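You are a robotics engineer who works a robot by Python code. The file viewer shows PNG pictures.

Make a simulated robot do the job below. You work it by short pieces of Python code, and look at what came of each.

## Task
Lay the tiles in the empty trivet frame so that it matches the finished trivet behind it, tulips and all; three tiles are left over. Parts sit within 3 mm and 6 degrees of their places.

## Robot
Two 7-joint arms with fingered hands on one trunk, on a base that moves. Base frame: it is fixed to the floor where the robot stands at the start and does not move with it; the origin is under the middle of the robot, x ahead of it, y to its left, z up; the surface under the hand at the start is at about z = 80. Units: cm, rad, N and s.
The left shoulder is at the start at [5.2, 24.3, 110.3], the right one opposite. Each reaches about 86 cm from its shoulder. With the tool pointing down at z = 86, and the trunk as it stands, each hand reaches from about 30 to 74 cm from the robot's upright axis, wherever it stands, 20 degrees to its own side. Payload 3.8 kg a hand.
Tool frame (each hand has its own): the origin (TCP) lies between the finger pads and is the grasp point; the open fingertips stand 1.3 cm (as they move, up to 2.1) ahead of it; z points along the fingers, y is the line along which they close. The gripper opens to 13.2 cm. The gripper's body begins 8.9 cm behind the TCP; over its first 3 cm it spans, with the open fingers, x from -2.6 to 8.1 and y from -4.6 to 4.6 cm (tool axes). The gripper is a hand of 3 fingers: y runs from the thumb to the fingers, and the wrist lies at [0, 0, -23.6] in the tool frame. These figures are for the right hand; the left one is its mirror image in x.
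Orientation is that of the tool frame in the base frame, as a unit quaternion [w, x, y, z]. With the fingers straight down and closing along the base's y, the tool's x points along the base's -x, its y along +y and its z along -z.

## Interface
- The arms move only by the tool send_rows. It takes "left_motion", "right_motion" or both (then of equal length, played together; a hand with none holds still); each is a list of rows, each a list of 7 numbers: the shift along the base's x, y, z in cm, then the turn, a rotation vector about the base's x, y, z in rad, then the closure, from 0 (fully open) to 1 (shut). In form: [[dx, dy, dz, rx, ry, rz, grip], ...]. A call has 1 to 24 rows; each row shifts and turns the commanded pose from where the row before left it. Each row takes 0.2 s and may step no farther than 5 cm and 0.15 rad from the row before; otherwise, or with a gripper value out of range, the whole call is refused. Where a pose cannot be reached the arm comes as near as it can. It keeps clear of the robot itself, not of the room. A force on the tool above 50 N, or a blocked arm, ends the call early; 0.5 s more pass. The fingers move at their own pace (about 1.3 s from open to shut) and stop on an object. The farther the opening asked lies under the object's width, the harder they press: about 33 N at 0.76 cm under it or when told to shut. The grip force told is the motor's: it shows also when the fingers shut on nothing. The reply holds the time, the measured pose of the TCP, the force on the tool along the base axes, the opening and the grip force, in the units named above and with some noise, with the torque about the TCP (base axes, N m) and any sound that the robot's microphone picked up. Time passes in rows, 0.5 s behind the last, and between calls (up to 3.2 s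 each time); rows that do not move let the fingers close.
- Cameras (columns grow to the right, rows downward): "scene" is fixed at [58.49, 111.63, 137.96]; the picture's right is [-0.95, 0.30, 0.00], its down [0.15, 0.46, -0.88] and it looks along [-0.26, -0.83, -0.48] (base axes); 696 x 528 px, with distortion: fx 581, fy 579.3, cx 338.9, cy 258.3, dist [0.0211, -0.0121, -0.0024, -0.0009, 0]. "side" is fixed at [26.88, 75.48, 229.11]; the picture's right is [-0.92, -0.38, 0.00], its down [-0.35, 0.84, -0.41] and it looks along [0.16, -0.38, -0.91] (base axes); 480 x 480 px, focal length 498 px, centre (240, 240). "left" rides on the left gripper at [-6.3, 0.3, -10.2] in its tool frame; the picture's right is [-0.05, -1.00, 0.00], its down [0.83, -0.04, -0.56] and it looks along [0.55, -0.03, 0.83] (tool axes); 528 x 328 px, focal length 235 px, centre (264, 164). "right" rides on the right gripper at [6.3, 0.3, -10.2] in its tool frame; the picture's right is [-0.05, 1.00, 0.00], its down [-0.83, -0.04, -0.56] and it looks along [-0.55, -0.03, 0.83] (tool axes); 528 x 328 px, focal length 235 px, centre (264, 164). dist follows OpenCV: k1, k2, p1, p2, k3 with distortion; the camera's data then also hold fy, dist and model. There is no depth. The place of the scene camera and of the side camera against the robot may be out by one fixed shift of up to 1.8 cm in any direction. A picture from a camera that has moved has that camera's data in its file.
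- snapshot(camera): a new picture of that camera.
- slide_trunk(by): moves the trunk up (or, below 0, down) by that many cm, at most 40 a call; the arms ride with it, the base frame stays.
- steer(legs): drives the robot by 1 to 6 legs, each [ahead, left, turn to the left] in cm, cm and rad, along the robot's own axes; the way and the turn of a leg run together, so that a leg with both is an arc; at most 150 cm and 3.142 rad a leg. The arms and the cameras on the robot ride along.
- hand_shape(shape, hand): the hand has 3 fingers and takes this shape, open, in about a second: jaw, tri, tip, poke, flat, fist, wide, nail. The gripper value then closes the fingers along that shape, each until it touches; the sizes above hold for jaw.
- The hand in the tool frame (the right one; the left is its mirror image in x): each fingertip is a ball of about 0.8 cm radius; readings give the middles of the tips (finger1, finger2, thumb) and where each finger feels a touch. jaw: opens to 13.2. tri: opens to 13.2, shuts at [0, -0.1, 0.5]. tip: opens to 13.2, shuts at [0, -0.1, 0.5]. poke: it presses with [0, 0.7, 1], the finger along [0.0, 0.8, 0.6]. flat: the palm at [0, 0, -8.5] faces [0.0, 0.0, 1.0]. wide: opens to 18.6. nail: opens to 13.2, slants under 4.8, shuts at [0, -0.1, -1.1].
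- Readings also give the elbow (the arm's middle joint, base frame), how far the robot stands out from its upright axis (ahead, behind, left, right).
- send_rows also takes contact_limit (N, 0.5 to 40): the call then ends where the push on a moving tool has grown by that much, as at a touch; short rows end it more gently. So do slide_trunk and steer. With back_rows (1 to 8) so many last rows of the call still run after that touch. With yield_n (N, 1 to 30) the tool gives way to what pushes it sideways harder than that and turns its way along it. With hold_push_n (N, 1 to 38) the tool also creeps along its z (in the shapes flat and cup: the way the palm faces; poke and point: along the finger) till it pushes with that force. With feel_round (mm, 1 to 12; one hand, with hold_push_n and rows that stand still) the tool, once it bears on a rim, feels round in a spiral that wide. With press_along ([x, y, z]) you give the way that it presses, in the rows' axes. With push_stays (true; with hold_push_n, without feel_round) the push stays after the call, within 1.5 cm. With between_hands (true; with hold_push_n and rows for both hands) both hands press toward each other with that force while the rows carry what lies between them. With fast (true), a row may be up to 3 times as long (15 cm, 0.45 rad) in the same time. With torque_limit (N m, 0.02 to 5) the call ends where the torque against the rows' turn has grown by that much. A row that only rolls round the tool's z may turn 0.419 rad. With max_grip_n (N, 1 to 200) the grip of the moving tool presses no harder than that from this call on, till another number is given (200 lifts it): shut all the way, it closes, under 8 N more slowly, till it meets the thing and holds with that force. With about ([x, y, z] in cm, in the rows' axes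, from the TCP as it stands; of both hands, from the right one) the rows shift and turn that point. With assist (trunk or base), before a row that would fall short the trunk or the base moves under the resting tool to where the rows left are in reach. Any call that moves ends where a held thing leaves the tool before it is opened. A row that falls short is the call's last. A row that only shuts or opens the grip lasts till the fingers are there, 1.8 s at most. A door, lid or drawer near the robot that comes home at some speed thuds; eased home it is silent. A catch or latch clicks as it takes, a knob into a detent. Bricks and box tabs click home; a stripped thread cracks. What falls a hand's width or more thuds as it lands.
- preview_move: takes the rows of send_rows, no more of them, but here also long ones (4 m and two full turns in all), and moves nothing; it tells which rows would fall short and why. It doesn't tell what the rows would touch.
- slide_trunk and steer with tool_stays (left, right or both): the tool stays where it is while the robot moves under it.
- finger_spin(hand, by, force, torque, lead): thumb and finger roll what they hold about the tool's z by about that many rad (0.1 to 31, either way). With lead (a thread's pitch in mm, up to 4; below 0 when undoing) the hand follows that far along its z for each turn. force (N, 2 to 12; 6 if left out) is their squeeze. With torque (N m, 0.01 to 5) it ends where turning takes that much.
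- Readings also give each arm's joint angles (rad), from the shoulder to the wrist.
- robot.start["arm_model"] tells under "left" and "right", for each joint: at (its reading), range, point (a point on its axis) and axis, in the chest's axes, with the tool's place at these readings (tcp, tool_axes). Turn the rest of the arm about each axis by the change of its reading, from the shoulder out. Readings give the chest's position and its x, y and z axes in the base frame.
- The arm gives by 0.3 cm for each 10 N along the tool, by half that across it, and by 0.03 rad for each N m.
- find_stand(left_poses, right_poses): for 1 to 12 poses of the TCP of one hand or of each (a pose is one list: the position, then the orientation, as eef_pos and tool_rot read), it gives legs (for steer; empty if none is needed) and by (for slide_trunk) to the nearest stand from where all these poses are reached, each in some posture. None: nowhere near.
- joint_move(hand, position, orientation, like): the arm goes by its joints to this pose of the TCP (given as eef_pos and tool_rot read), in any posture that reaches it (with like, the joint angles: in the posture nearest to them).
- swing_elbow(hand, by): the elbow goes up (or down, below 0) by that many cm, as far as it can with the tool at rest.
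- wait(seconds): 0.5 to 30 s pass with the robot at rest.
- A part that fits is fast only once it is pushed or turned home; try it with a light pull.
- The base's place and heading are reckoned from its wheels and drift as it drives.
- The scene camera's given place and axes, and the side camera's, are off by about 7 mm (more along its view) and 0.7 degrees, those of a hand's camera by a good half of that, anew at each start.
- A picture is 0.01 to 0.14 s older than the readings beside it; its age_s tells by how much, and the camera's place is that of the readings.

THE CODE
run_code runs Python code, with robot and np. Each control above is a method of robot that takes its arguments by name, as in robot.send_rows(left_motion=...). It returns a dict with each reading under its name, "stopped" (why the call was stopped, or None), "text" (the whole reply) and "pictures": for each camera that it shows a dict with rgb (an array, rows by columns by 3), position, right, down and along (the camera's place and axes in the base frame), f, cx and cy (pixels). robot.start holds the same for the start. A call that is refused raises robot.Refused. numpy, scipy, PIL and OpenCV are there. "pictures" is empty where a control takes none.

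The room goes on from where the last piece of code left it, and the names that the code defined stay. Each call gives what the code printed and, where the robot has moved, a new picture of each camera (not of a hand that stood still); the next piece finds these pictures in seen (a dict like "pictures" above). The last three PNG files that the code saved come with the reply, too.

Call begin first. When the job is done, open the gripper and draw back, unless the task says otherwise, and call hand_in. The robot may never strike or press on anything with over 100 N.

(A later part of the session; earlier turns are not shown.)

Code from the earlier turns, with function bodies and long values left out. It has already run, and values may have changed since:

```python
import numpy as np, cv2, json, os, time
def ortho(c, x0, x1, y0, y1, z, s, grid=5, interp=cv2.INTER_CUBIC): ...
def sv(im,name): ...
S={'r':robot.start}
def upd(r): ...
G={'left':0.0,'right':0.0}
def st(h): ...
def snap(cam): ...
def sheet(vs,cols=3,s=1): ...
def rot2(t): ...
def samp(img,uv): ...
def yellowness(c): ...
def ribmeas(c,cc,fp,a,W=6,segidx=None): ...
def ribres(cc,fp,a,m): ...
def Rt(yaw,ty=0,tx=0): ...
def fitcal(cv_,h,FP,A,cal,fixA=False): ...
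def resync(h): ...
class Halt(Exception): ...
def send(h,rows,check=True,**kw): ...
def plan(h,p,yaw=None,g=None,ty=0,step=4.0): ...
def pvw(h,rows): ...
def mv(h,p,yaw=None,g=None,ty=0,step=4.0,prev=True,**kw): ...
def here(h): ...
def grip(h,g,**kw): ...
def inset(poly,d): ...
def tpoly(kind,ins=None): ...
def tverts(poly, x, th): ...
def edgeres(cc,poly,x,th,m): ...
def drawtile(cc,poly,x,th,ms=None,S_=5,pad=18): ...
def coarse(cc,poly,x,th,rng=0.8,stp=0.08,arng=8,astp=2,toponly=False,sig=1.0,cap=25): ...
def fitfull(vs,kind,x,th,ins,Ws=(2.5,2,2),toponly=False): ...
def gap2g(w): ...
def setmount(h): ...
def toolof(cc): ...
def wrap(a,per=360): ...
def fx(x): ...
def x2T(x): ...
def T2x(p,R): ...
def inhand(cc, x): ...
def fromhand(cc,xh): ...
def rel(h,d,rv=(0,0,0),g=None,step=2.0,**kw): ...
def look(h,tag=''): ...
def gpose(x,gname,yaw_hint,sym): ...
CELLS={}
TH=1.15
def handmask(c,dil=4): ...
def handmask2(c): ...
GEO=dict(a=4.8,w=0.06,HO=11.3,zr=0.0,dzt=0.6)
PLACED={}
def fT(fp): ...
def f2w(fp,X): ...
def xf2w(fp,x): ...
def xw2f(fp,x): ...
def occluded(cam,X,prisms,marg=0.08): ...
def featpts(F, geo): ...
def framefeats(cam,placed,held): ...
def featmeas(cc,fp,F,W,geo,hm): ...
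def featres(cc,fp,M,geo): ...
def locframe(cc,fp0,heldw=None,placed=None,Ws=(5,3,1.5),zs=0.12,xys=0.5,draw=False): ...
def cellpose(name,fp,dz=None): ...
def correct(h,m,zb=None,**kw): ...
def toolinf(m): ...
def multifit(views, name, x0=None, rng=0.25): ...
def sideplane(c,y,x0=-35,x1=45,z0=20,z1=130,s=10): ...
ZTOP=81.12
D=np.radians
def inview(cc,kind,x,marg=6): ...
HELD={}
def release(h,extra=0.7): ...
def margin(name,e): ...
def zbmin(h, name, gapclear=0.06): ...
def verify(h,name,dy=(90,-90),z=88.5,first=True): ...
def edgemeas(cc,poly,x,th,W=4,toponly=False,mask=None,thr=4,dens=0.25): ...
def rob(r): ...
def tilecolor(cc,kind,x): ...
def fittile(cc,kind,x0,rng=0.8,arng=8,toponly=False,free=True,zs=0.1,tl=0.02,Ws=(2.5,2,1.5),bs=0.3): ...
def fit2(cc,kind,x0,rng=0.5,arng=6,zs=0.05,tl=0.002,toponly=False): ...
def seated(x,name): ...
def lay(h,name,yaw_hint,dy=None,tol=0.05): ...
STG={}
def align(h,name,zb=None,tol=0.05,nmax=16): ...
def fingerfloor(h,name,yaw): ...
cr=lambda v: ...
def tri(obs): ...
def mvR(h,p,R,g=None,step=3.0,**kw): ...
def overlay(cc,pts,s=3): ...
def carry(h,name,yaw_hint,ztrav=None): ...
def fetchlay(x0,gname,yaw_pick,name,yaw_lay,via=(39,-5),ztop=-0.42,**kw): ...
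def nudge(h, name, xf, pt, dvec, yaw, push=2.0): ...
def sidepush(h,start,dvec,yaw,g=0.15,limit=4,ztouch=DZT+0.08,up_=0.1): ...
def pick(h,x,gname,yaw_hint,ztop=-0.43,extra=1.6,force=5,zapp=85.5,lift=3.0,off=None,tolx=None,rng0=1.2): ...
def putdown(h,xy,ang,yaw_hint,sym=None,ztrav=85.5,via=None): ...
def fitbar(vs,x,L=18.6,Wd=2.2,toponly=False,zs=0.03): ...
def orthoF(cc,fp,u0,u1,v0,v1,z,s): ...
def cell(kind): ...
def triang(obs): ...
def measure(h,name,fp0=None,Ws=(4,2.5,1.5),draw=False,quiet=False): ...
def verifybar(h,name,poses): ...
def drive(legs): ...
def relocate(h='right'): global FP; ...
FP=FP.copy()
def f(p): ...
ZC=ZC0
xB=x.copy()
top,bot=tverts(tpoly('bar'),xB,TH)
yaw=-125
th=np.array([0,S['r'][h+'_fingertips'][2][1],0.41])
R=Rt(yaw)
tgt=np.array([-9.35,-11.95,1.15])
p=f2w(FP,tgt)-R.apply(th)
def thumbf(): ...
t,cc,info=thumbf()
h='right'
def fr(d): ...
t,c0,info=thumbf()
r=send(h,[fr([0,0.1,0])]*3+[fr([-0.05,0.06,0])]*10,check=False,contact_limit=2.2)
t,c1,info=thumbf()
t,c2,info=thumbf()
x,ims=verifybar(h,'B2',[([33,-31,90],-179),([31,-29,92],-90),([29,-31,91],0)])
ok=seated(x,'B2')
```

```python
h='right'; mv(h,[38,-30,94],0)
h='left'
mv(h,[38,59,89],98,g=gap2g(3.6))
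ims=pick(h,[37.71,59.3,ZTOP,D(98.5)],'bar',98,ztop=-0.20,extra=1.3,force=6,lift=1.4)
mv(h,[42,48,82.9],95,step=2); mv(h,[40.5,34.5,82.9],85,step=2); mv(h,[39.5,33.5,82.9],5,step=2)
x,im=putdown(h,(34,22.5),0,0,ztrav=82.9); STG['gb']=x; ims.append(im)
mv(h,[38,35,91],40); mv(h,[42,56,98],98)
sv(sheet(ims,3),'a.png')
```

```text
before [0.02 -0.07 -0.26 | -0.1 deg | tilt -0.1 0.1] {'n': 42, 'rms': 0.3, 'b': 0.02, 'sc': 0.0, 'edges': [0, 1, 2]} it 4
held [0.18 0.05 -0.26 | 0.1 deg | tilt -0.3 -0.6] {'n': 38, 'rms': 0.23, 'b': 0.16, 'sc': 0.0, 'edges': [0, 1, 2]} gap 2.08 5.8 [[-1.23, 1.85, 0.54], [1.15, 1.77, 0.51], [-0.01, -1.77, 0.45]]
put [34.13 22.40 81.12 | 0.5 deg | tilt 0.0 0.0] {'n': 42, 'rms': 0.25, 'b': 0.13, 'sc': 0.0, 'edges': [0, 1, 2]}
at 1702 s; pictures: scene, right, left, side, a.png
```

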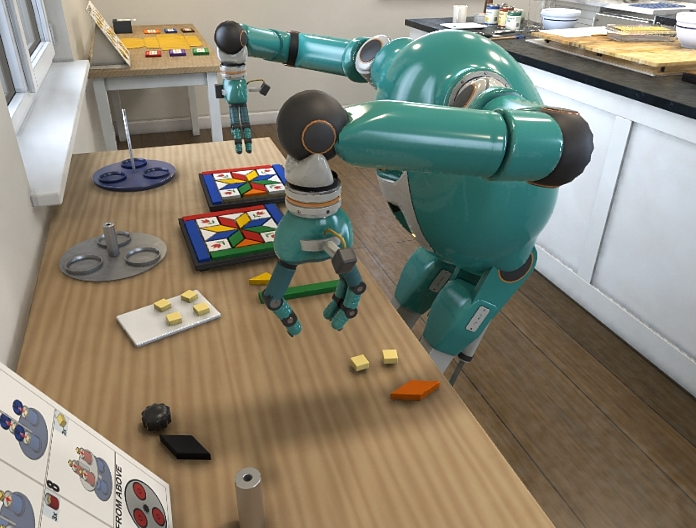

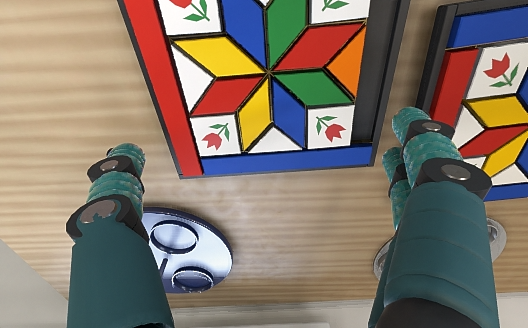

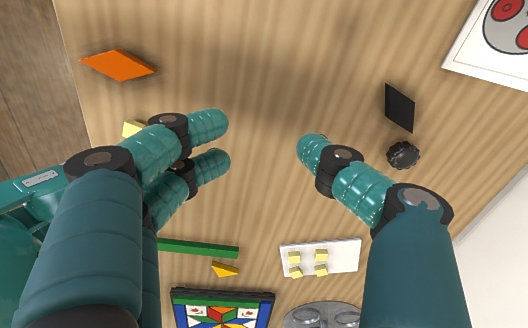

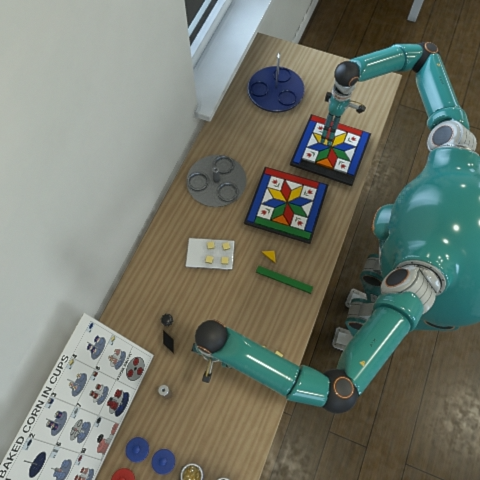

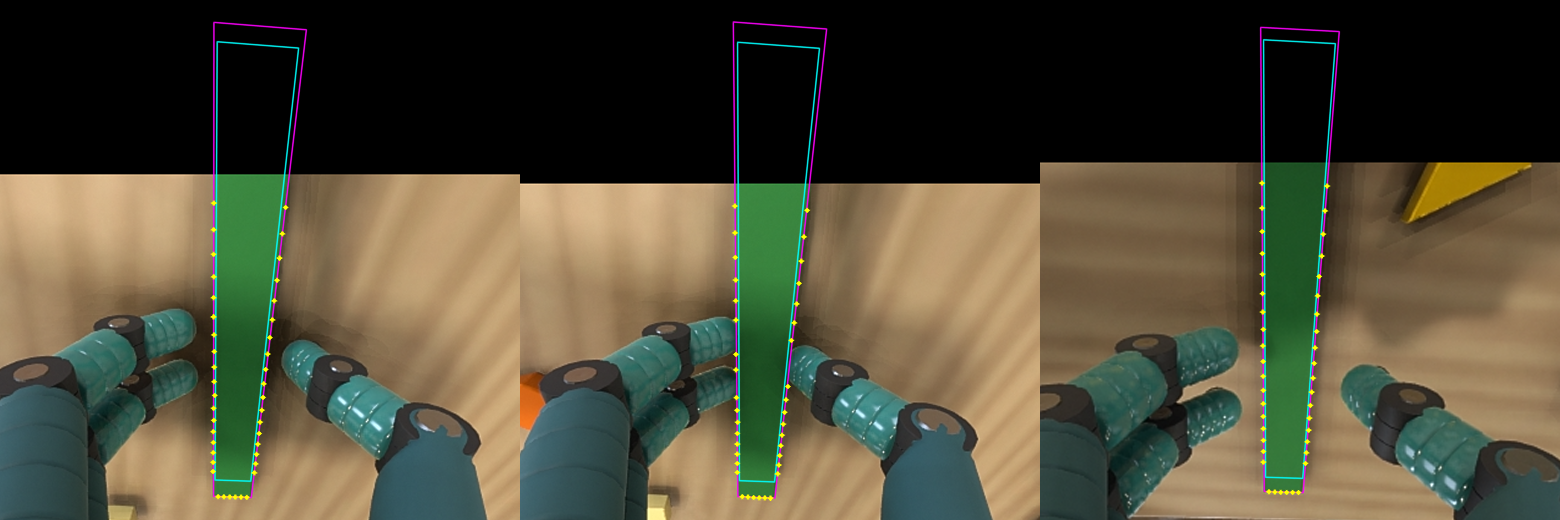

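```python
h='right'
mv(h,[39,-5,91],0,g=gap2g(3.6)); mv(h,[35,22.5,89],0)
ims=pick(h,STG['gb'],'bar',0,ztop=-0.22,extra=1.2,force=6,lift=1.5)
if HELD[h]['xh'][2]<-0.31: raise Halt('grip too shallow')
mv(h,np.r_[here(h)[:2],85.0],step=1)
ZC0=ZC; ZC=85.0
mv(h,[36,-5,85.0],0,step=2)
carry(h,'B1',1); ZC=ZC0
m=align(h,'B1',zb=0.8)
st(h)
sv(cv2.resize(m['cc']['rgb'],None,fx=3,fy=3,interpolation=cv2.INTER_CUBIC),'a.png'); sv(m['im'],'b.png')
```

```text
before [-0.20 -0.17 -0.20 | -0.0 deg | tilt 0.0 -0.1] {'n': 42, 'rms': 0.28, 'b': 0.07, 'sc': 0.0, 'edges': [0, 2, 3]} it 2
held [-0.17 -0.09 -0.20 | -0.1 deg | tilt 0.0 0.3] {'n': 38, 'rms': 0.11, 'b': 0.08, 'sc': 0.0, 'edges': [0, 2, 3]} gap 1.91 6.3 [[1.16, 1.67, 0.46], [-1.2, 1.66, 0.54], [0.01, -1.93, 0.42]]
release height 0.8
B1 err -0.162 -0.173 zb 1.54 ang -0.47 mg 0.250 | [0.40 -0.08 -0.20 | -0.4 deg | tilt -0.1 1.2] 37 0.48 | [ 36.41 -29.48  81.94] 1.0 [17, 12, 88] 0.27 0.009
B1 err 0.090 0.183 zb 0.83 ang 0.02 mg 0.186 | [0.32 -0.05 -0.20 | -0.5 deg | tilt -0.0 0.4] 33 0.24 | [ 36.48 -29.56  82.01] 0.95 [7, 11, 77] 0.26 0.01
B1 err 0.060 0.042 zb 0.82 ang 0.23 mg 0.080 | [-0.08 -0.05 -0.20 | -0.2 deg | tilt -0.1 0.4] 36 0.4 | [ 36.43 -29.5   81.98] 0.94 [6, 11, 74] 0.27 0.01
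B1 err -0.050 -0.060 zb 0.81 ang 0.36 mg 0.119 | [-0.05 -0.04 -0.20 | -0.1 deg | tilt -0.2 0.6] 36 0.32 | [ 36.58 -29.45  81.93] 1.05 [10, 12, 76] 0.24 0.01
B1 err -0.051 -0.059 zb 0.75 ang 0.36 mg 0.118 | [-0.06 -0.04 -0.20 | -0.1 deg | tilt -0.2 0.5] 36 0.32 | [ 36.5  -29.49  82.  ] 0.93 [10, 12, 76] 0.26 0.009
B1 err -0.043 -0.067 zb 0.74 ang -0.13 mg 0.088 | [-0.05 -0.03 -0.20 | -0.1 deg | tilt -0.1 0.5] 35 0.32 | [ 36.43 -29.52  81.95] 0.98 [10, 11, 77] 0.24 0.01
B1 err 0.037 -0.049 zb 0.83 ang -0.36 mg 0.108 | [-0.03 -0.08 -0.20 | -0.3 deg | tilt 0.0 0.6] 32 0.47 | [ 36.48 -29.52  82.05] 1.07 [9, 11, 77] 0.29 0.01
B1 err -0.055 -0.093 zb 0.82 ang -0.44 mg 0.164 | [0.06 -0.06 -0.20 | -0.4 deg | tilt 0.0 1.0] 35 0.44 | [ 36.44 -29.48  82.03] 1.0 [10, 11, 77] 0.28 0.01
B1 err 0.016 0.003 zb 0.84 ang 0.02 mg 0.017 | [0.35 -0.06 -0.20 | -0.5 deg | tilt 0.1 0.2] 35 0.24 | [ 36.48 -29.45  82.01] 1.02 [9, 11, 76] 0.24 0.01
right pos [ 35.1  -19.96  84.25] yaw 1.5 z [-0.     0.002 -1.   ] gap 1.86 gf 6.3 F [-0.2, 0.2, -0.1] q [1.396, 1.274, -1.063, 2.258, 1.45, -1.522, -0.291] elb [24.22, -47.65, 109.47] base [-3.76, 0.9, 0.006]
at 1735 s; pictures: scene, right, side, a.png, b.png
```

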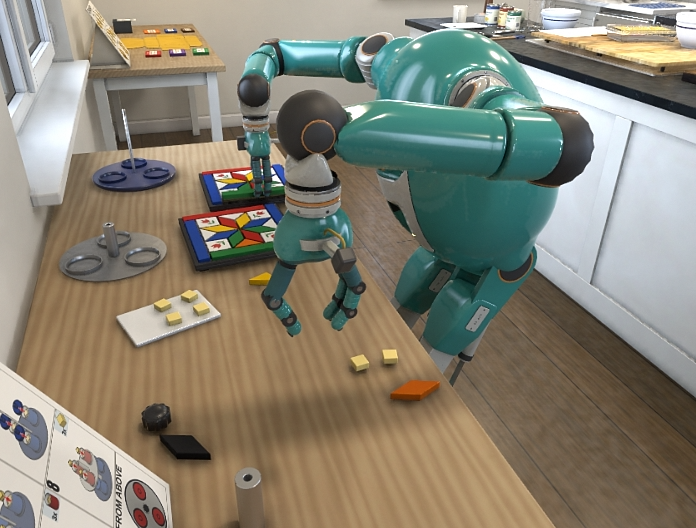

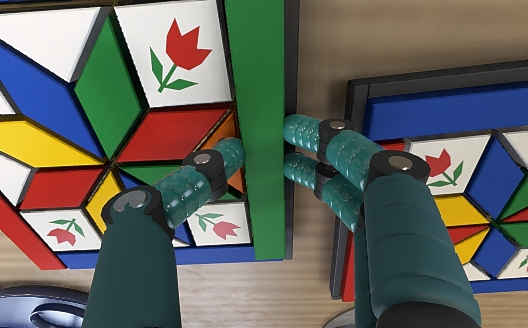

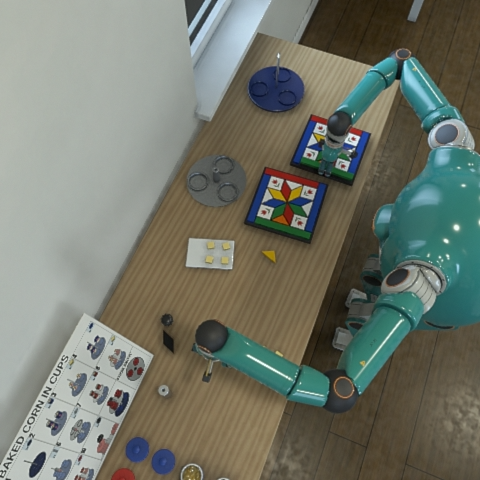

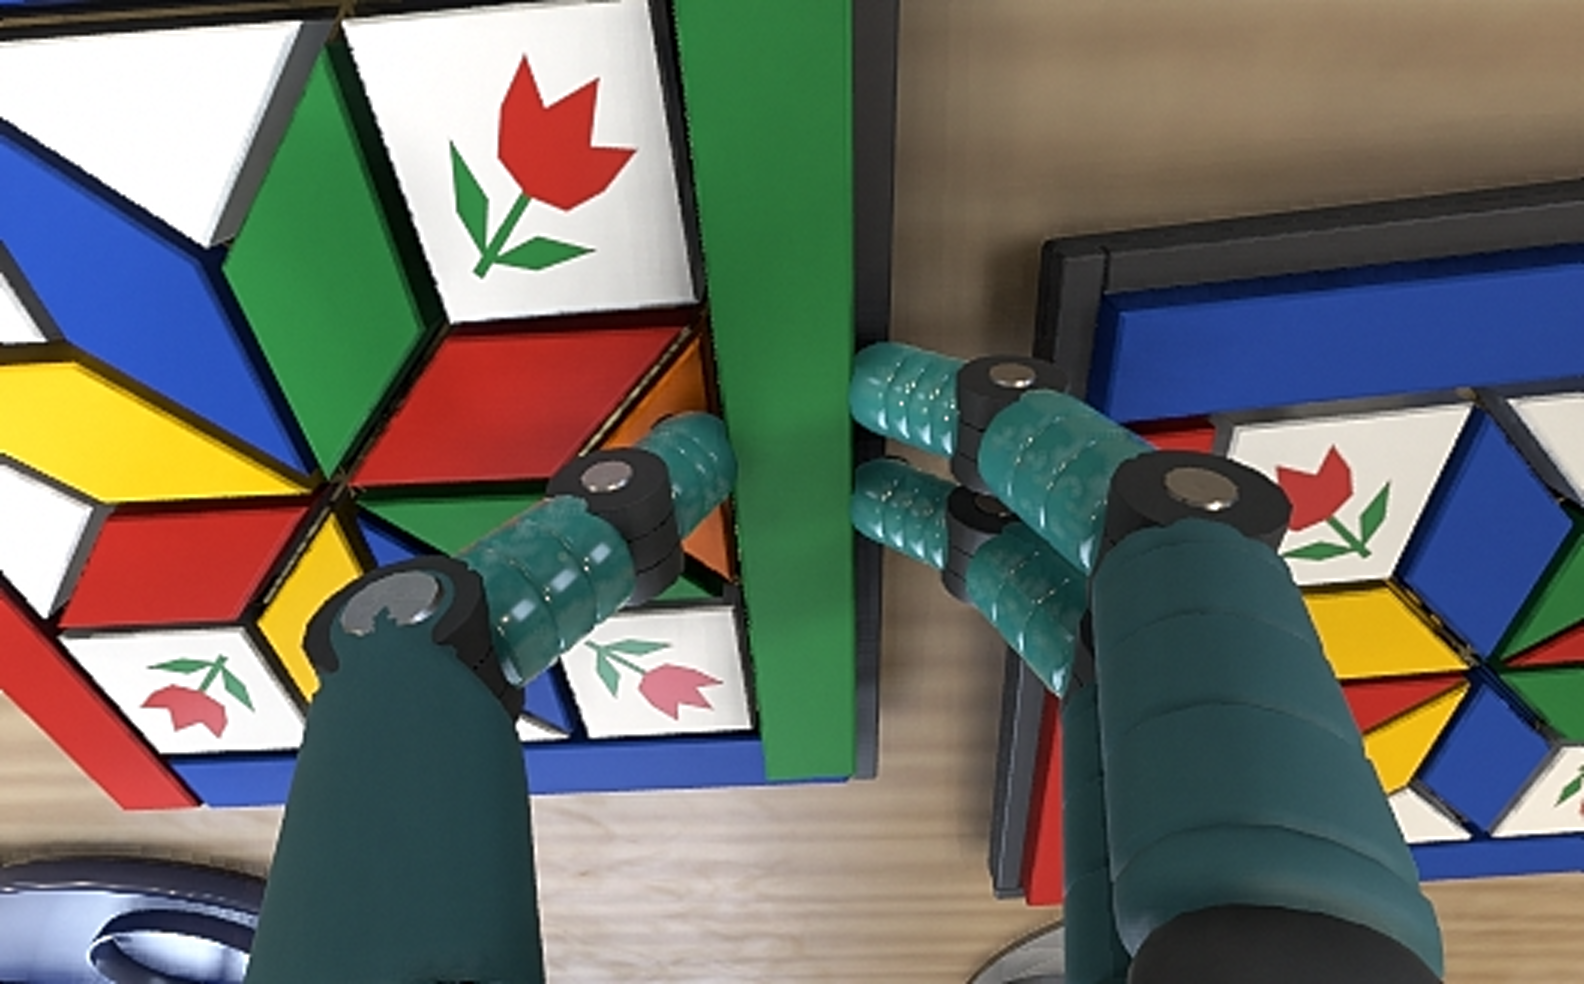

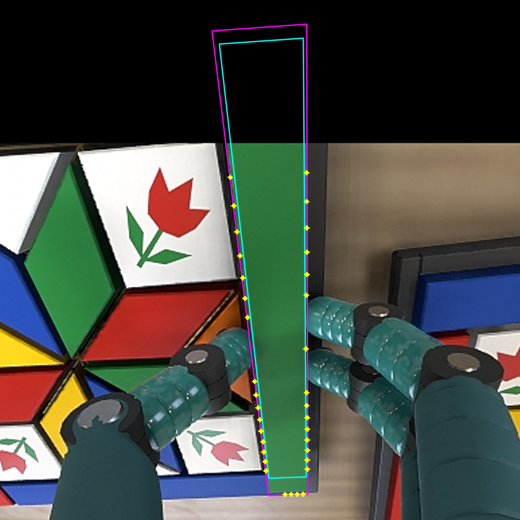

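```python
h='right'
release(h); rel(h,[0,0,3],step=1); HELD.pop(h)
x,ims=verifybar(h,'B1',[([34,-21,92],1),([35,-22,90],90),([35,-20,91],-90),([35,-22,92],-179)])
ok=seated(x,'B1'); print(ok)
if ok: PLACED['B1']=x
sv(sheet(ims,2),'a.png')
```

```text
[ 36.53 -29.55  82.08] 0.99 {'n': [31, 49, 130], 'mad': 0.15, 'sd': [0.006, 0.005, 0.011]}
[ 36.47 -29.51  82.05] 0.97 {'n': [13, 36, 70], 'mad': 0.12, 'sd': [0.008, 0.007, 0.012]}
[ 36.45 -29.44  81.95] 0.88 {'n': [9, 32, 154], 'mad': 0.1, 'sd': [0.006, 0.013, 0.01]}
[ 36.63 -29.47  82.05] 0.97 {'n': [8, 39, 111], 'mad': 0.11, 'sd': [0.007, 0.005, 0.011]}
B1 off 0.03 0.00 z 0.57 ang 0.2 tilt -0.1 0.1 corners z [0.59 0.56 0.56 0.59] ins 0.19 mad 0.17 n [46, 52, 52, 43]
True
at 1752 s; pictures: scene, right, side, a.png
```

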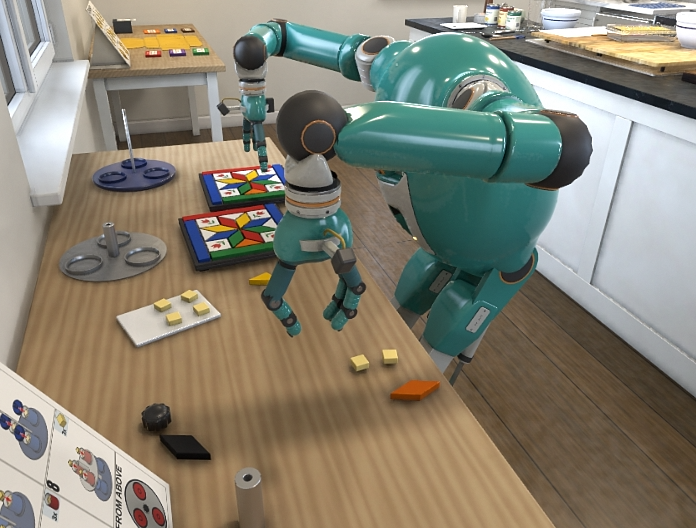

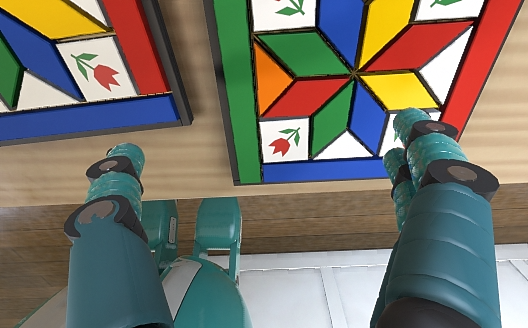

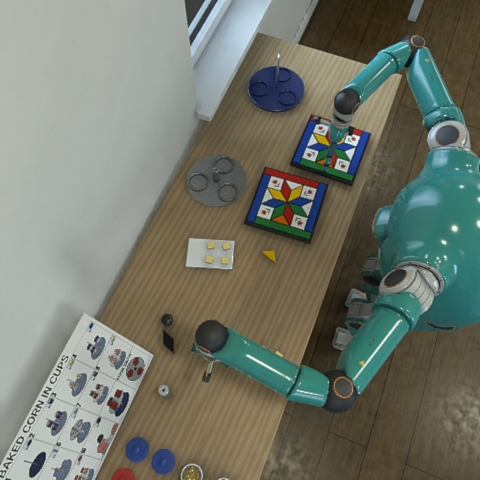

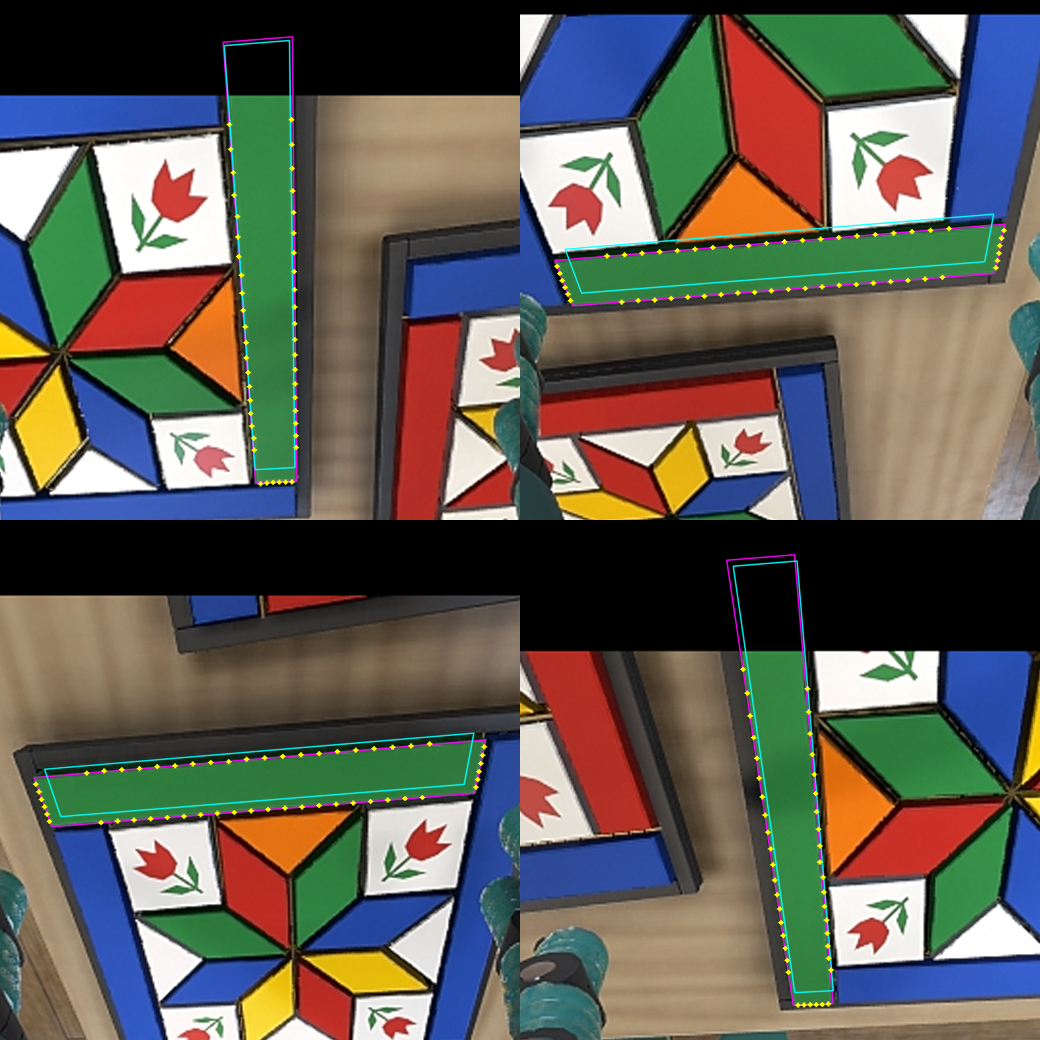

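```python
h='right'; V=[]
for p,yaw in (([39,-29.5,92],-179),([36.5,-27,92],-90),([33.5,-29.5,92],0),([36.5,-32,92],90)):
    mv(h,p,yaw); cc=look(h); fp,info=locframe(cc,FP); V.append((cc,fp))
FIN={}
for name in CELLS:
    try: FIN[name]=multifit(V,name)[0]
    except Exception as e: print(name,'fit failed',e)
print(len(FIN),all(seated(x,n) for n,x in FIN.items()))
mv(h,[32,-29.5,96],0); cF=look(h)
mv(h,[38.5,-3,96],0); cM=look(h)
a=ortho(cM,42.9-13.5,42.9+13.5,-2.5-13.5,-2.5+13.5,82.6,26,grid=0); b=ortho(cF,36.4-13.5,36.4+13.5,-29.5-13.5,-29.5+13.5,82.6,26,grid=0)
sv(np.hstack([a,b]),'a.png')
```

```text
R0 off 0.13 0.06 z 0.58 ang -0.7 tilt -0.3 0.2 corners z [0.55 0.57 0.6  0.58] ins 0.18 mad 0.14 n [32, 32, 32, 32]
R1 off 0.04 -0.00 z 0.59 ang -0.4 tilt 0.1 0.6 corners z [0.58 0.61 0.6  0.57] ins 0.18 mad 0.10 n [32, 32, 32, 32]
R2 off -0.02 0.01 z 0.58 ang -0.3 tilt 0.1 0.3 corners z [0.59 0.59 0.57 0.58] ins 0.18 mad 0.10 n [32, 32, 32, 32]
R3 off 0.10 -0.08 z 0.58 ang 0.0 tilt 0.7 -0.6 corners z [0.57 0.56 0.6  0.61] ins 0.18 mad 0.11 n [32, 32, 32, 32]
R4 off -0.07 -0.04 z 0.57 ang -0.4 tilt 0.1 -0.2 corners z [0.55 0.57 0.59 0.57] ins 0.19 mad 0.12 n [32, 32, 32, 32]
R5 off 0.07 0.07 z 0.58 ang -0.0 tilt 0.2 0.4 corners z [0.58 0.57 0.59 0.6 ] ins 0.18 mad 0.09 n [32, 32, 32, 32]
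R6 off 0.09 -0.13 z 0.61 ang -0.2 tilt 0.7 0.1 corners z [0.56 0.61 0.65 0.6 ] ins 0.18 mad 0.14 n [32, 32, 32, 32]
R7 off -0.02 0.01 z 0.58 ang -0.4 tilt -0.1 0.0 corners z [0.58 0.58 0.58 0.58] ins 0.18 mad 0.12 n [32, 32, 32, 32]
T0 off 0.07 0.11 z 0.57 ang -0.1 tilt -0.1 -0.4 corners z [0.56 0.59 0.58] ins 0.18 mad 0.09 n [27, 27, 26, 27]
T1 off -0.12 0.02 z 0.57 ang 0.4 tilt -0.3 0.5 corners z [0.58 0.54 0.59] ins 0.18 mad 0.12 n [27, 27, 27, 27]
T2 off 0.05 0.03 z 0.58 ang 0.4 tilt 0.1 0.7 corners z [0.56 0.6  0.59] ins 0.17 mad 0.07 n [25, 27, 27, 27]
T3 off 0.02 0.03 z 0.57 ang 0.2 tilt 0.5 0.3 corners z [0.59 0.57 0.54] ins 0.16 mad 0.10 n [27, 25, 27, 27]
S0 off 0.02 0.03 z 0.58 ang 1.2 tilt -0.1 0.2 corners z [0.57 0.58 0.59 0.58] ins 0.17 mad 0.11 n [32, 32, 32, 32]
S1 off 0.00 0.00 z 0.58 ang 1.4 tilt 0.1 -0.0 corners z [0.58 0.57 0.58 0.58] ins 0.17 mad 0.09 n [32, 32, 32, 32]
S2 off -0.03 -0.02 z 0.57 ang -1.3 tilt 0.2 0.1 corners z [0.57 0.56 0.58 0.59] ins 0.16 mad 0.10 n [32, 32, 32, 32]
S3 off 0.00 -0.04 z 0.58 ang 0.1 tilt 0.2 0.2 corners z [0.56 0.58 0.6  0.58] ins 0.17 mad 0.12 n [32, 32, 32, 32]
B0 off -0.07 -0.13 z 0.74 ang 0.4 tilt 0.5 -6.0 corners z [0.69 0.55 0.79 0.92] ins 0.25 mad 0.16 n [23, 45, 52, 52]
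B1 off 0.08 -0.07 z 0.73 ang 0.4 tilt 7.5 0.7 corners z [0.68 0.49 0.78 0.98] ins 0.24 mad 0.16 n [52, 25, 46, 52]
B2 off 0.06 0.11 z 0.73 ang -0.2 tilt -0.3 8.0 corners z [0.63 0.52 0.83 0.94] ins 0.25 mad 0.13 n [52, 52, 28, 45]
B3 off -0.08 0.06 z 0.73 ang 0.3 tilt -6.8 -0.6 corners z [0.68 0.51 0.78 0.95] ins 0.25 mad 0.13 n [44, 52, 52, 25]
20 False
at 1769 s; pictures: scene, right, side, a.png
```

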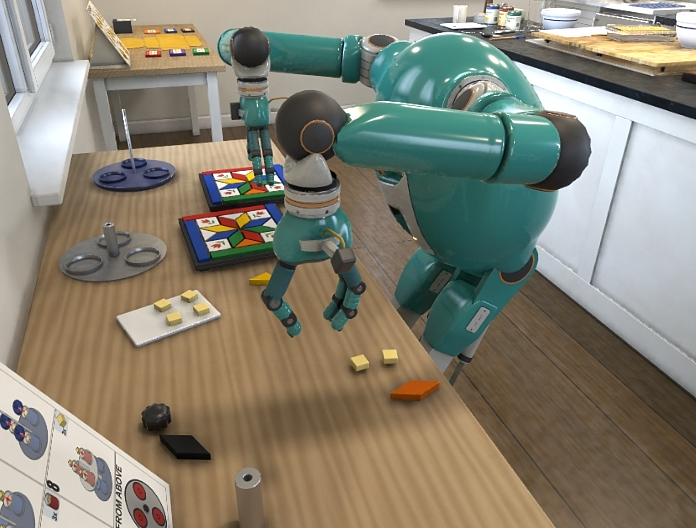

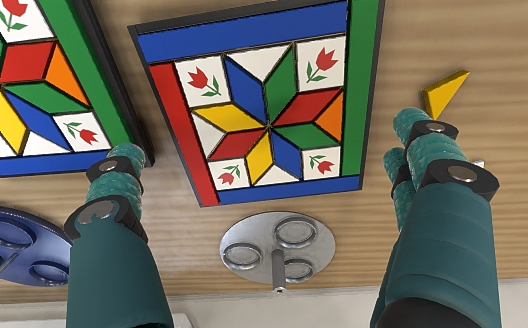

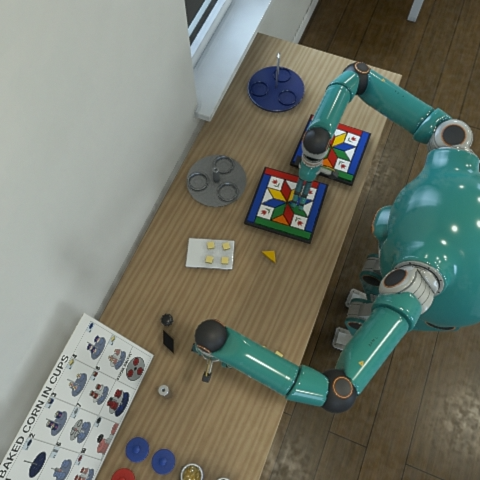

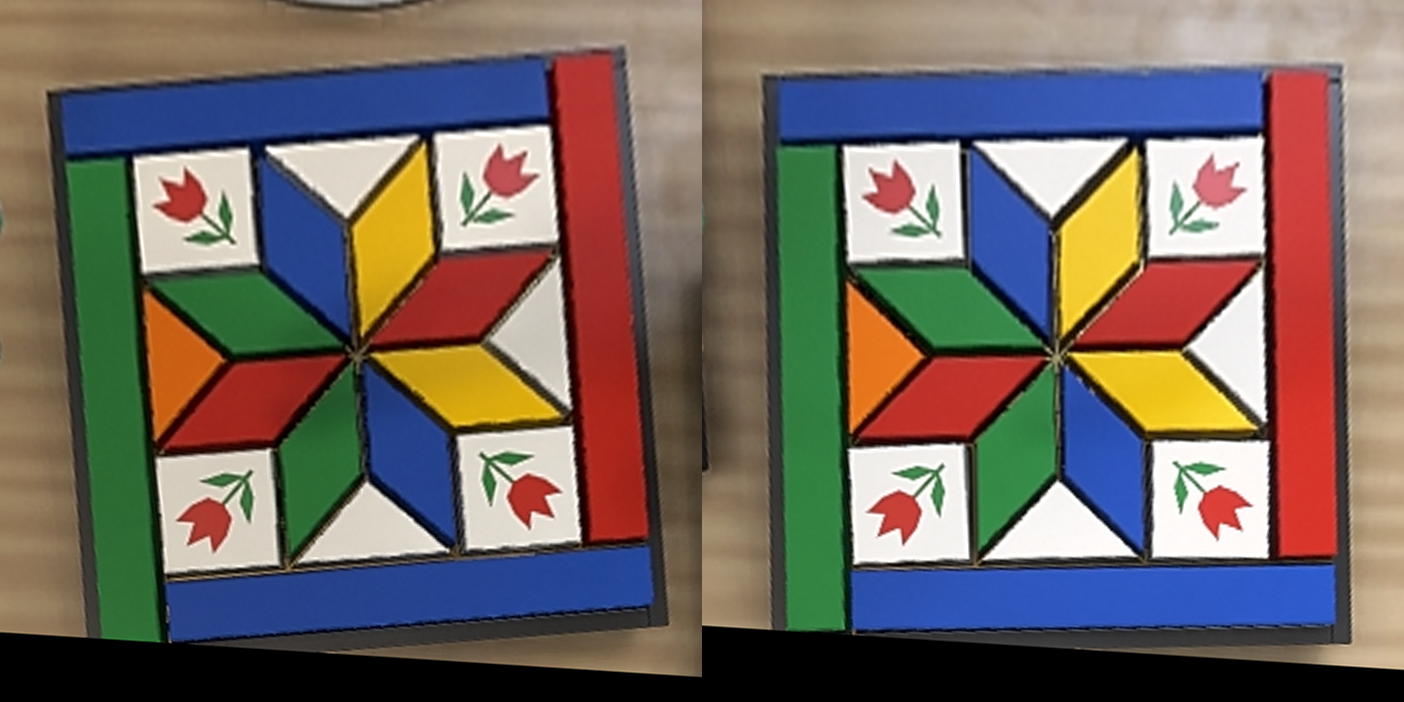

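```python
h='right'
for name,skip in (('B0',0),('B1',1),('B2',2),('B3',3)):
    x,ims=multifit([v for i,v in enumerate(V) if i!=skip],name); print(seated(x,name))
V2=[]
for p,yaw in (([30,-29.5,93],0),([36.5,-36.5,93],90),([43.5,-29.5,93],-179),([36.5,-22.5,93],-90)):
    if yaw==-179: mv(h,[40,-33,93],-20)
    mv(h,p,yaw); cc=look(h); fp,info=locframe(cc,FP); V2.append((cc,fp))
out=[]
for name in ('B0','B1','B2','B3'):
    x,ims=multifit(V2,name); print(seated(x,name)); out+=ims
sv(cv2.resize(sheet(out,4),None,fx=0.7,fy=0.7,interpolation=cv2.INTER_AREA),'a.png')
```

```text
B0 off -0.09 -0.14 z 0.76 ang 0.6 tilt 0.7 -6.1 corners z [0.75 0.53 0.77 0.99] ins 0.25 mad 0.13 n [45, 52, 52]
False
B1 off 0.11 -0.08 z 0.76 ang 0.7 tilt 7.7 1.1 corners z [0.77 0.44 0.74 1.08] ins 0.25 mad 0.14 n [52, 46, 52]
False
B2 off 0.07 0.11 z 0.76 ang 0.0 tilt -0.7 7.6 corners z [0.72 0.5  0.8  1.02] ins 0.25 mad 0.11 n [52, 52, 45]
False
B3 off -0.09 0.07 z 0.76 ang 0.5 tilt -6.5 -0.8 corners z [0.76 0.51 0.76 1.01] ins 0.25 mad 0.11 n [44, 52, 52]
False
B0 off 0.00 -0.05 z 0.60 ang 0.3 tilt -0.1 -0.4 corners z [0.57 0.61 0.63 0.58] ins 0.19 mad 0.15 n [52, 52, 52, 52]
True
B1 off 0.03 0.01 z 0.58 ang 0.2 tilt 0.1 0.2 corners z [0.6  0.55 0.56 0.6 ] ins 0.18 mad 0.12 n [52, 52, 52, 52]
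True
B2 off -0.02 0.06 z 0.59 ang -0.3 tilt 0.0 0.2 corners z [0.58 0.59 0.6  0.59] ins 0.18 mad 0.14 n [52, 52, 52, 52]
True
B3 off -0.02 -0.02 z 0.60 ang 0.2 tilt 0.2 0.0 corners z [0.61 0.61 0.6  0.6 ] ins 0.18 mad 0.14 n [52, 52, 52, 52]
True
at 1786 s; pictures: scene, right, side, a.png
```

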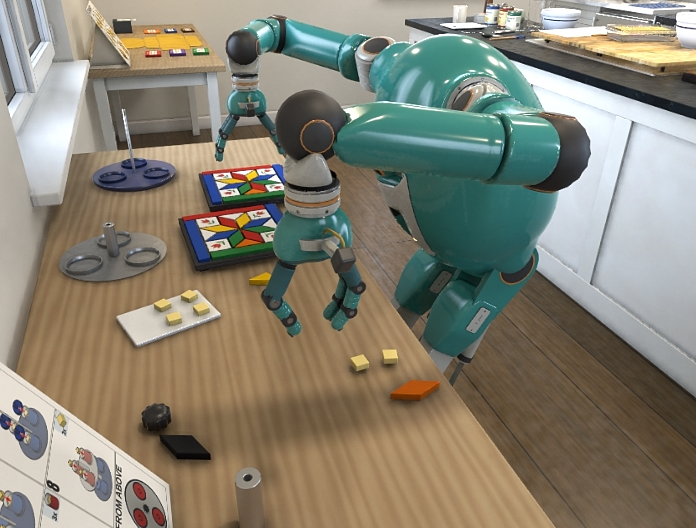

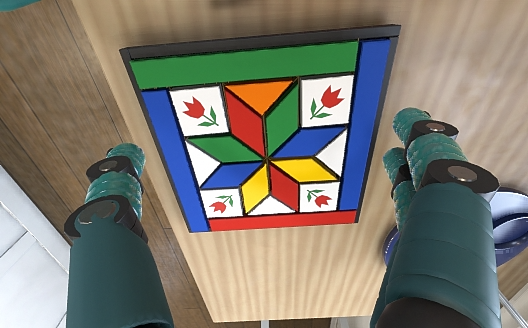

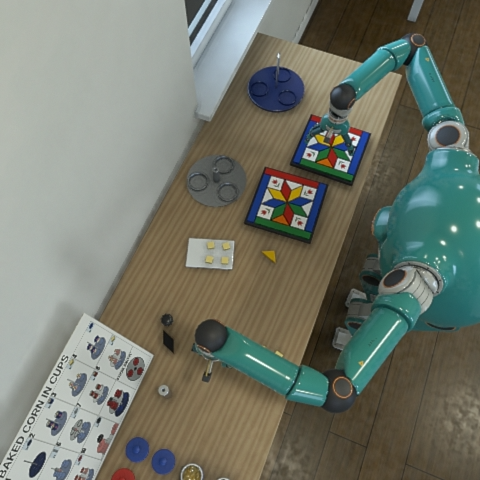

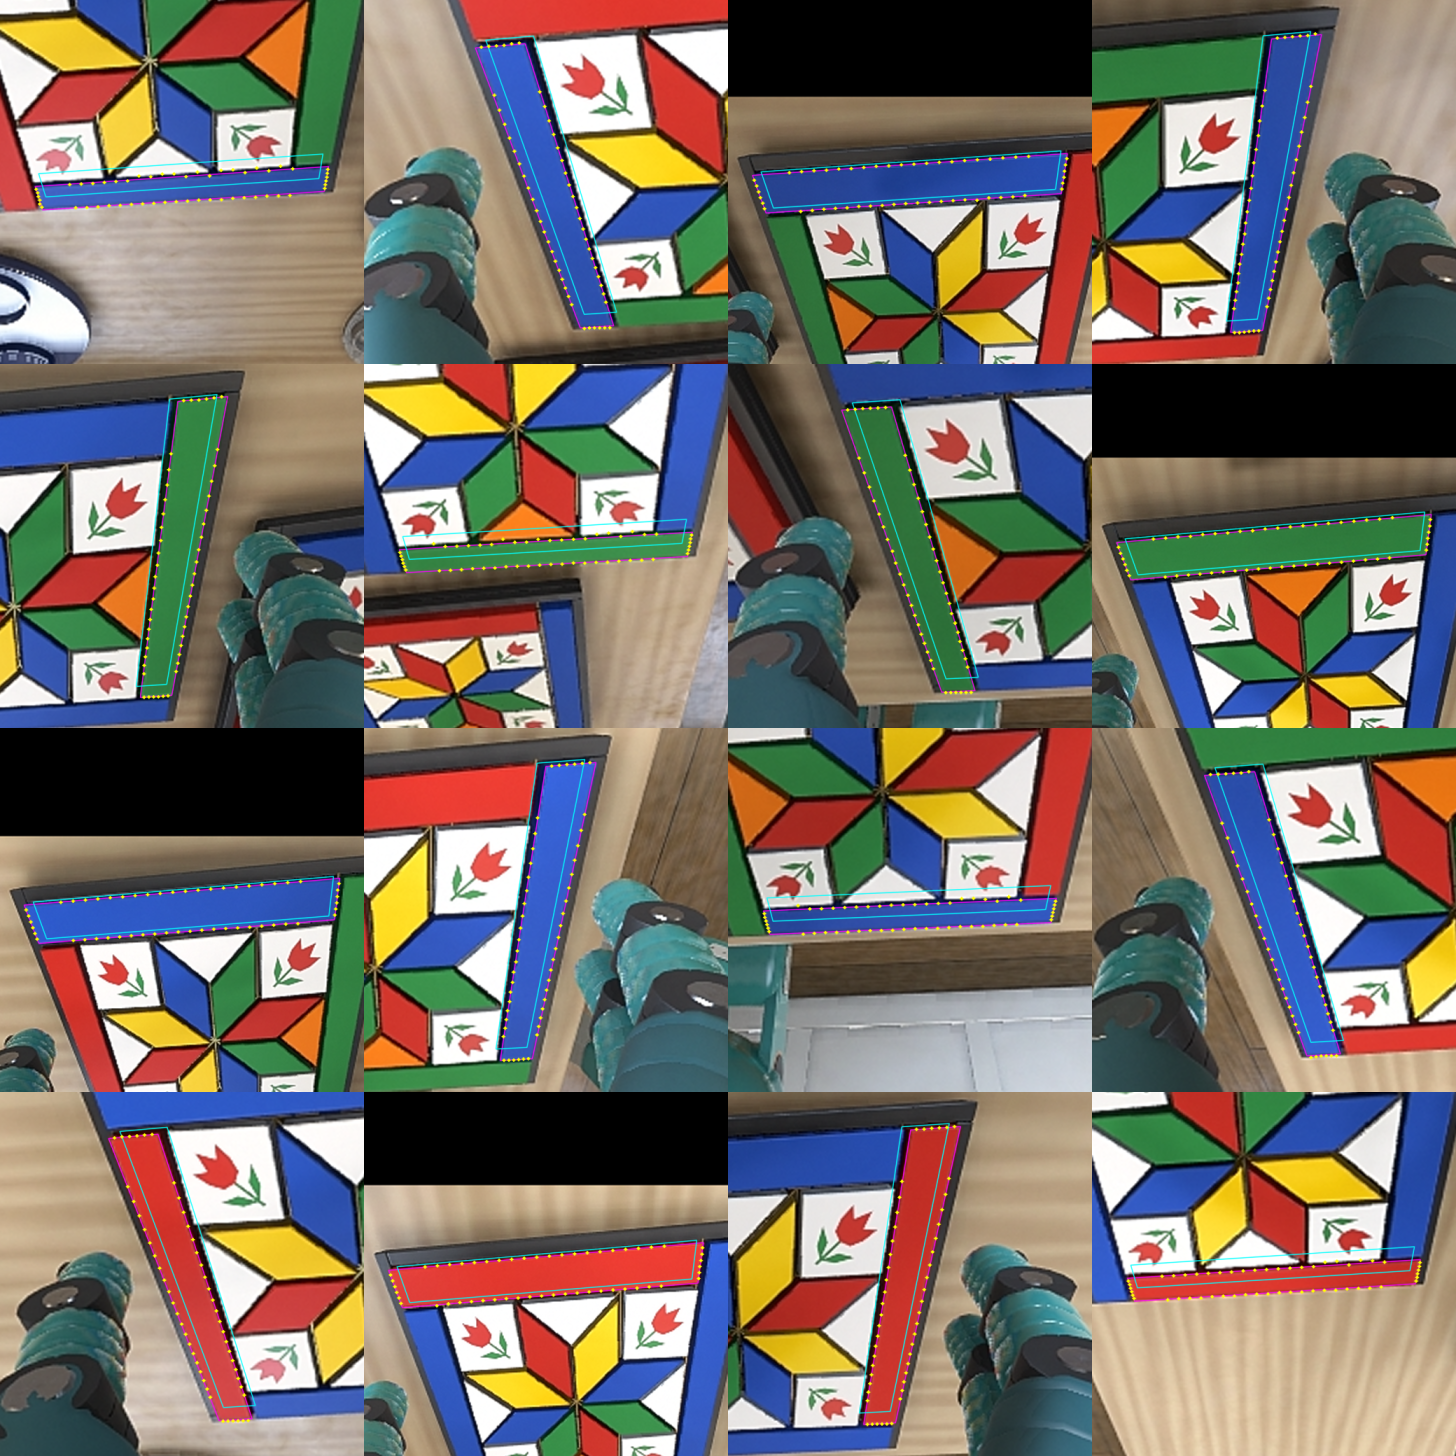

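```python
mv('right',[36,-32,100],-40,g=0.0); mv('right',[32,-50,104],-20,g=0.0)
mv('left',[36,44,104],40,g=0.0)
upd(robot.wait(seconds=2)); st('left'); st('right')
s0=robot.start['pictures']; a=snap('side'); b=snap('scene')
sv(np.hstack([cv2.resize(s0['side']['rgb'],None,fx=1.6,fy=1.6),cv2.resize(a['rgb'],None,fx=1.6,fy=1.6)]),'a.png')
sv(np.hstack([s0['scene']['rgb'],b['rgb']]),'b.png')
```

```text
left pos [ 36.03  44.09 103.93] yaw 40.2 z [ 0.004  0.001 -1.   ] gap 13.15 gf 0.1 F [-0.2, -0.3, -0.2] q [1.014, 1.918, -0.321, 1.862, -1.183, 1.74, -0.412] elb [8.16, 54.58, 121.4] base [-3.76, 0.9, 0.006]
right pos [ 32.04 -49.85 103.99] yaw -20.0 z [ 0.003  0.004 -1.   ] gap 13.15 gf 0.1 F [-0.3, -1.1, 0.0] q [1.471, 2.161, -0.953, 1.848, 2.019, -1.637, -1.038] elb [2.52, -52.83, 124.54] base [-3.76, 0.9, 0.006]
at 1793 s; pictures: scene, right, left, side, a.png, b.png
```

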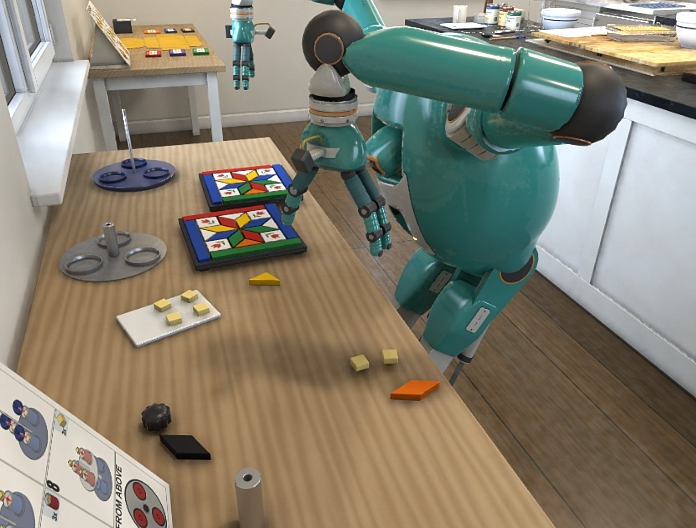

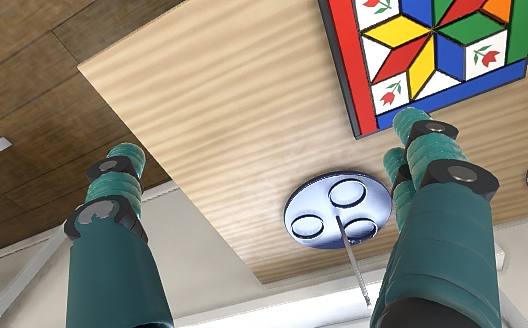

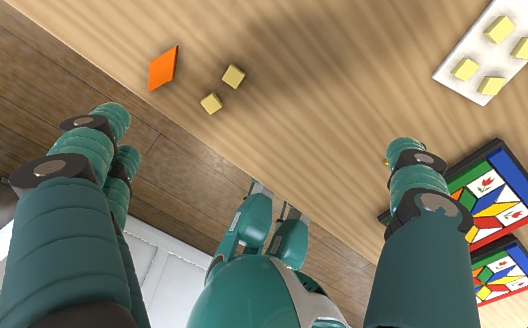

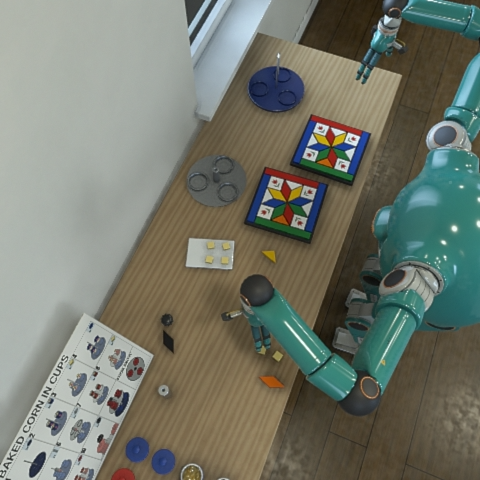

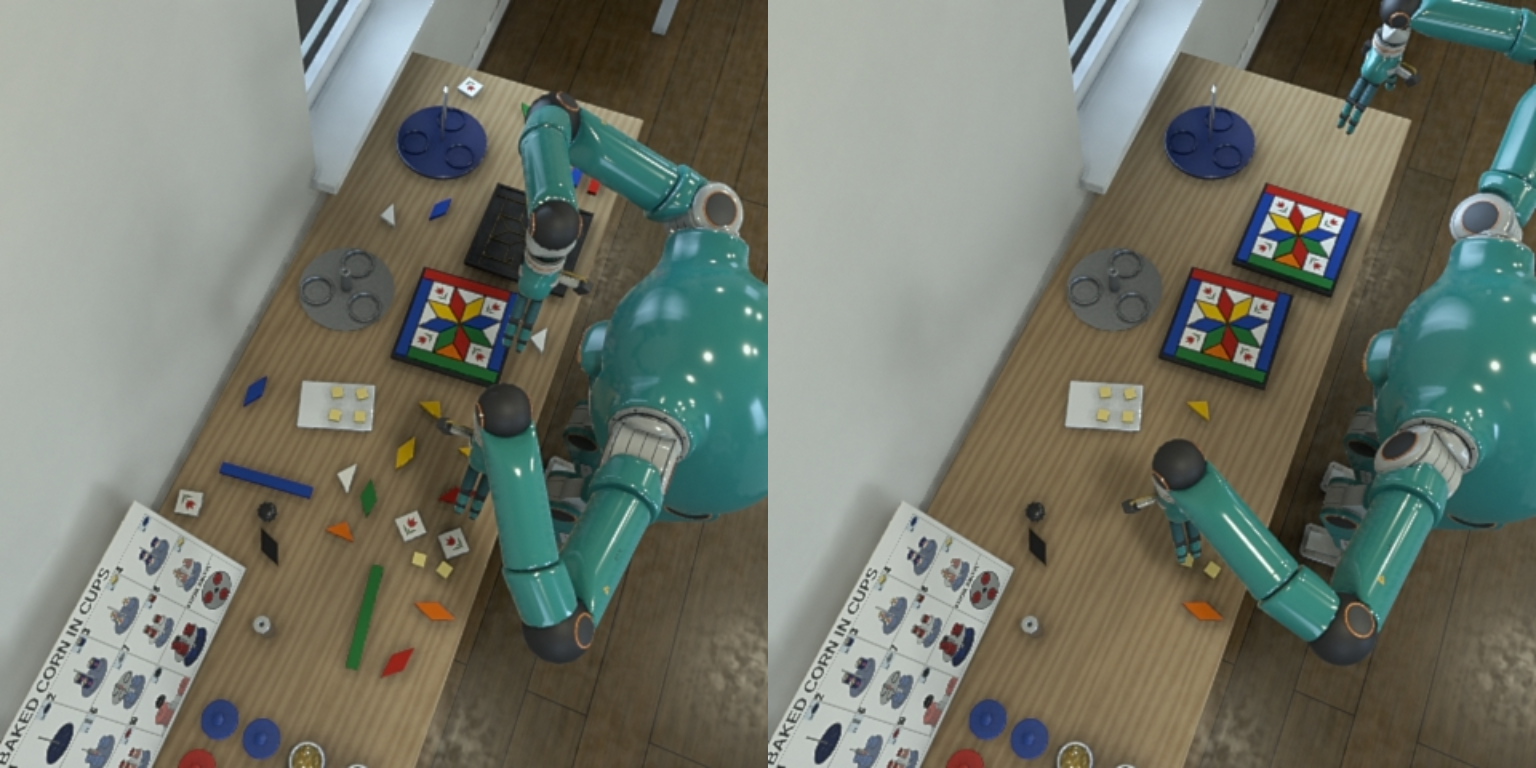

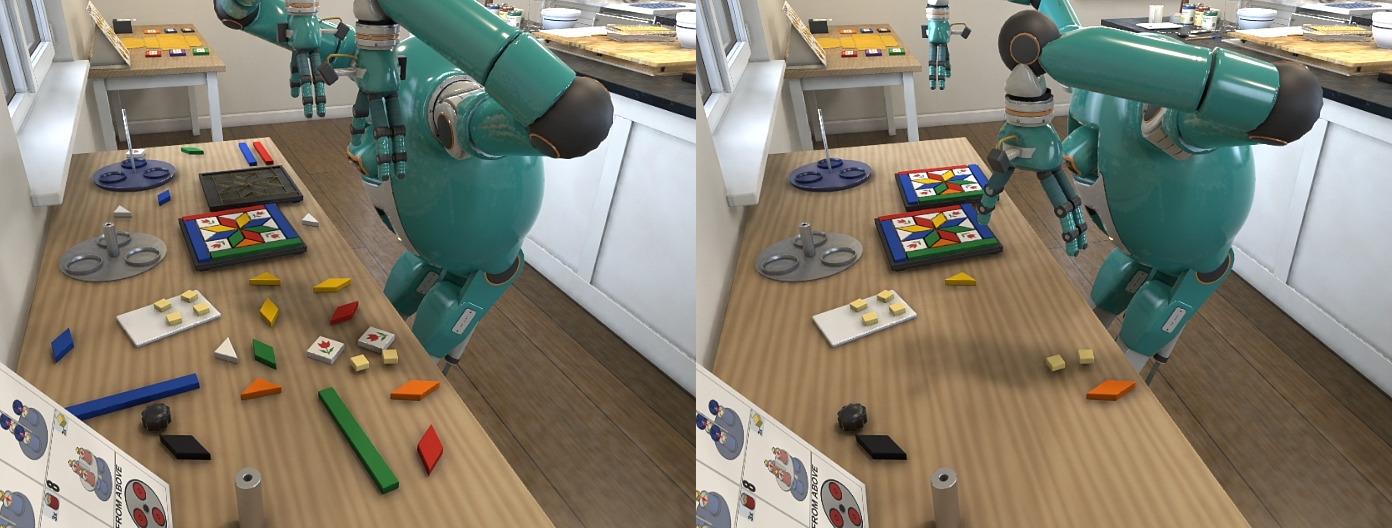

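Request:
hand_in()

```text
Handed in.
```

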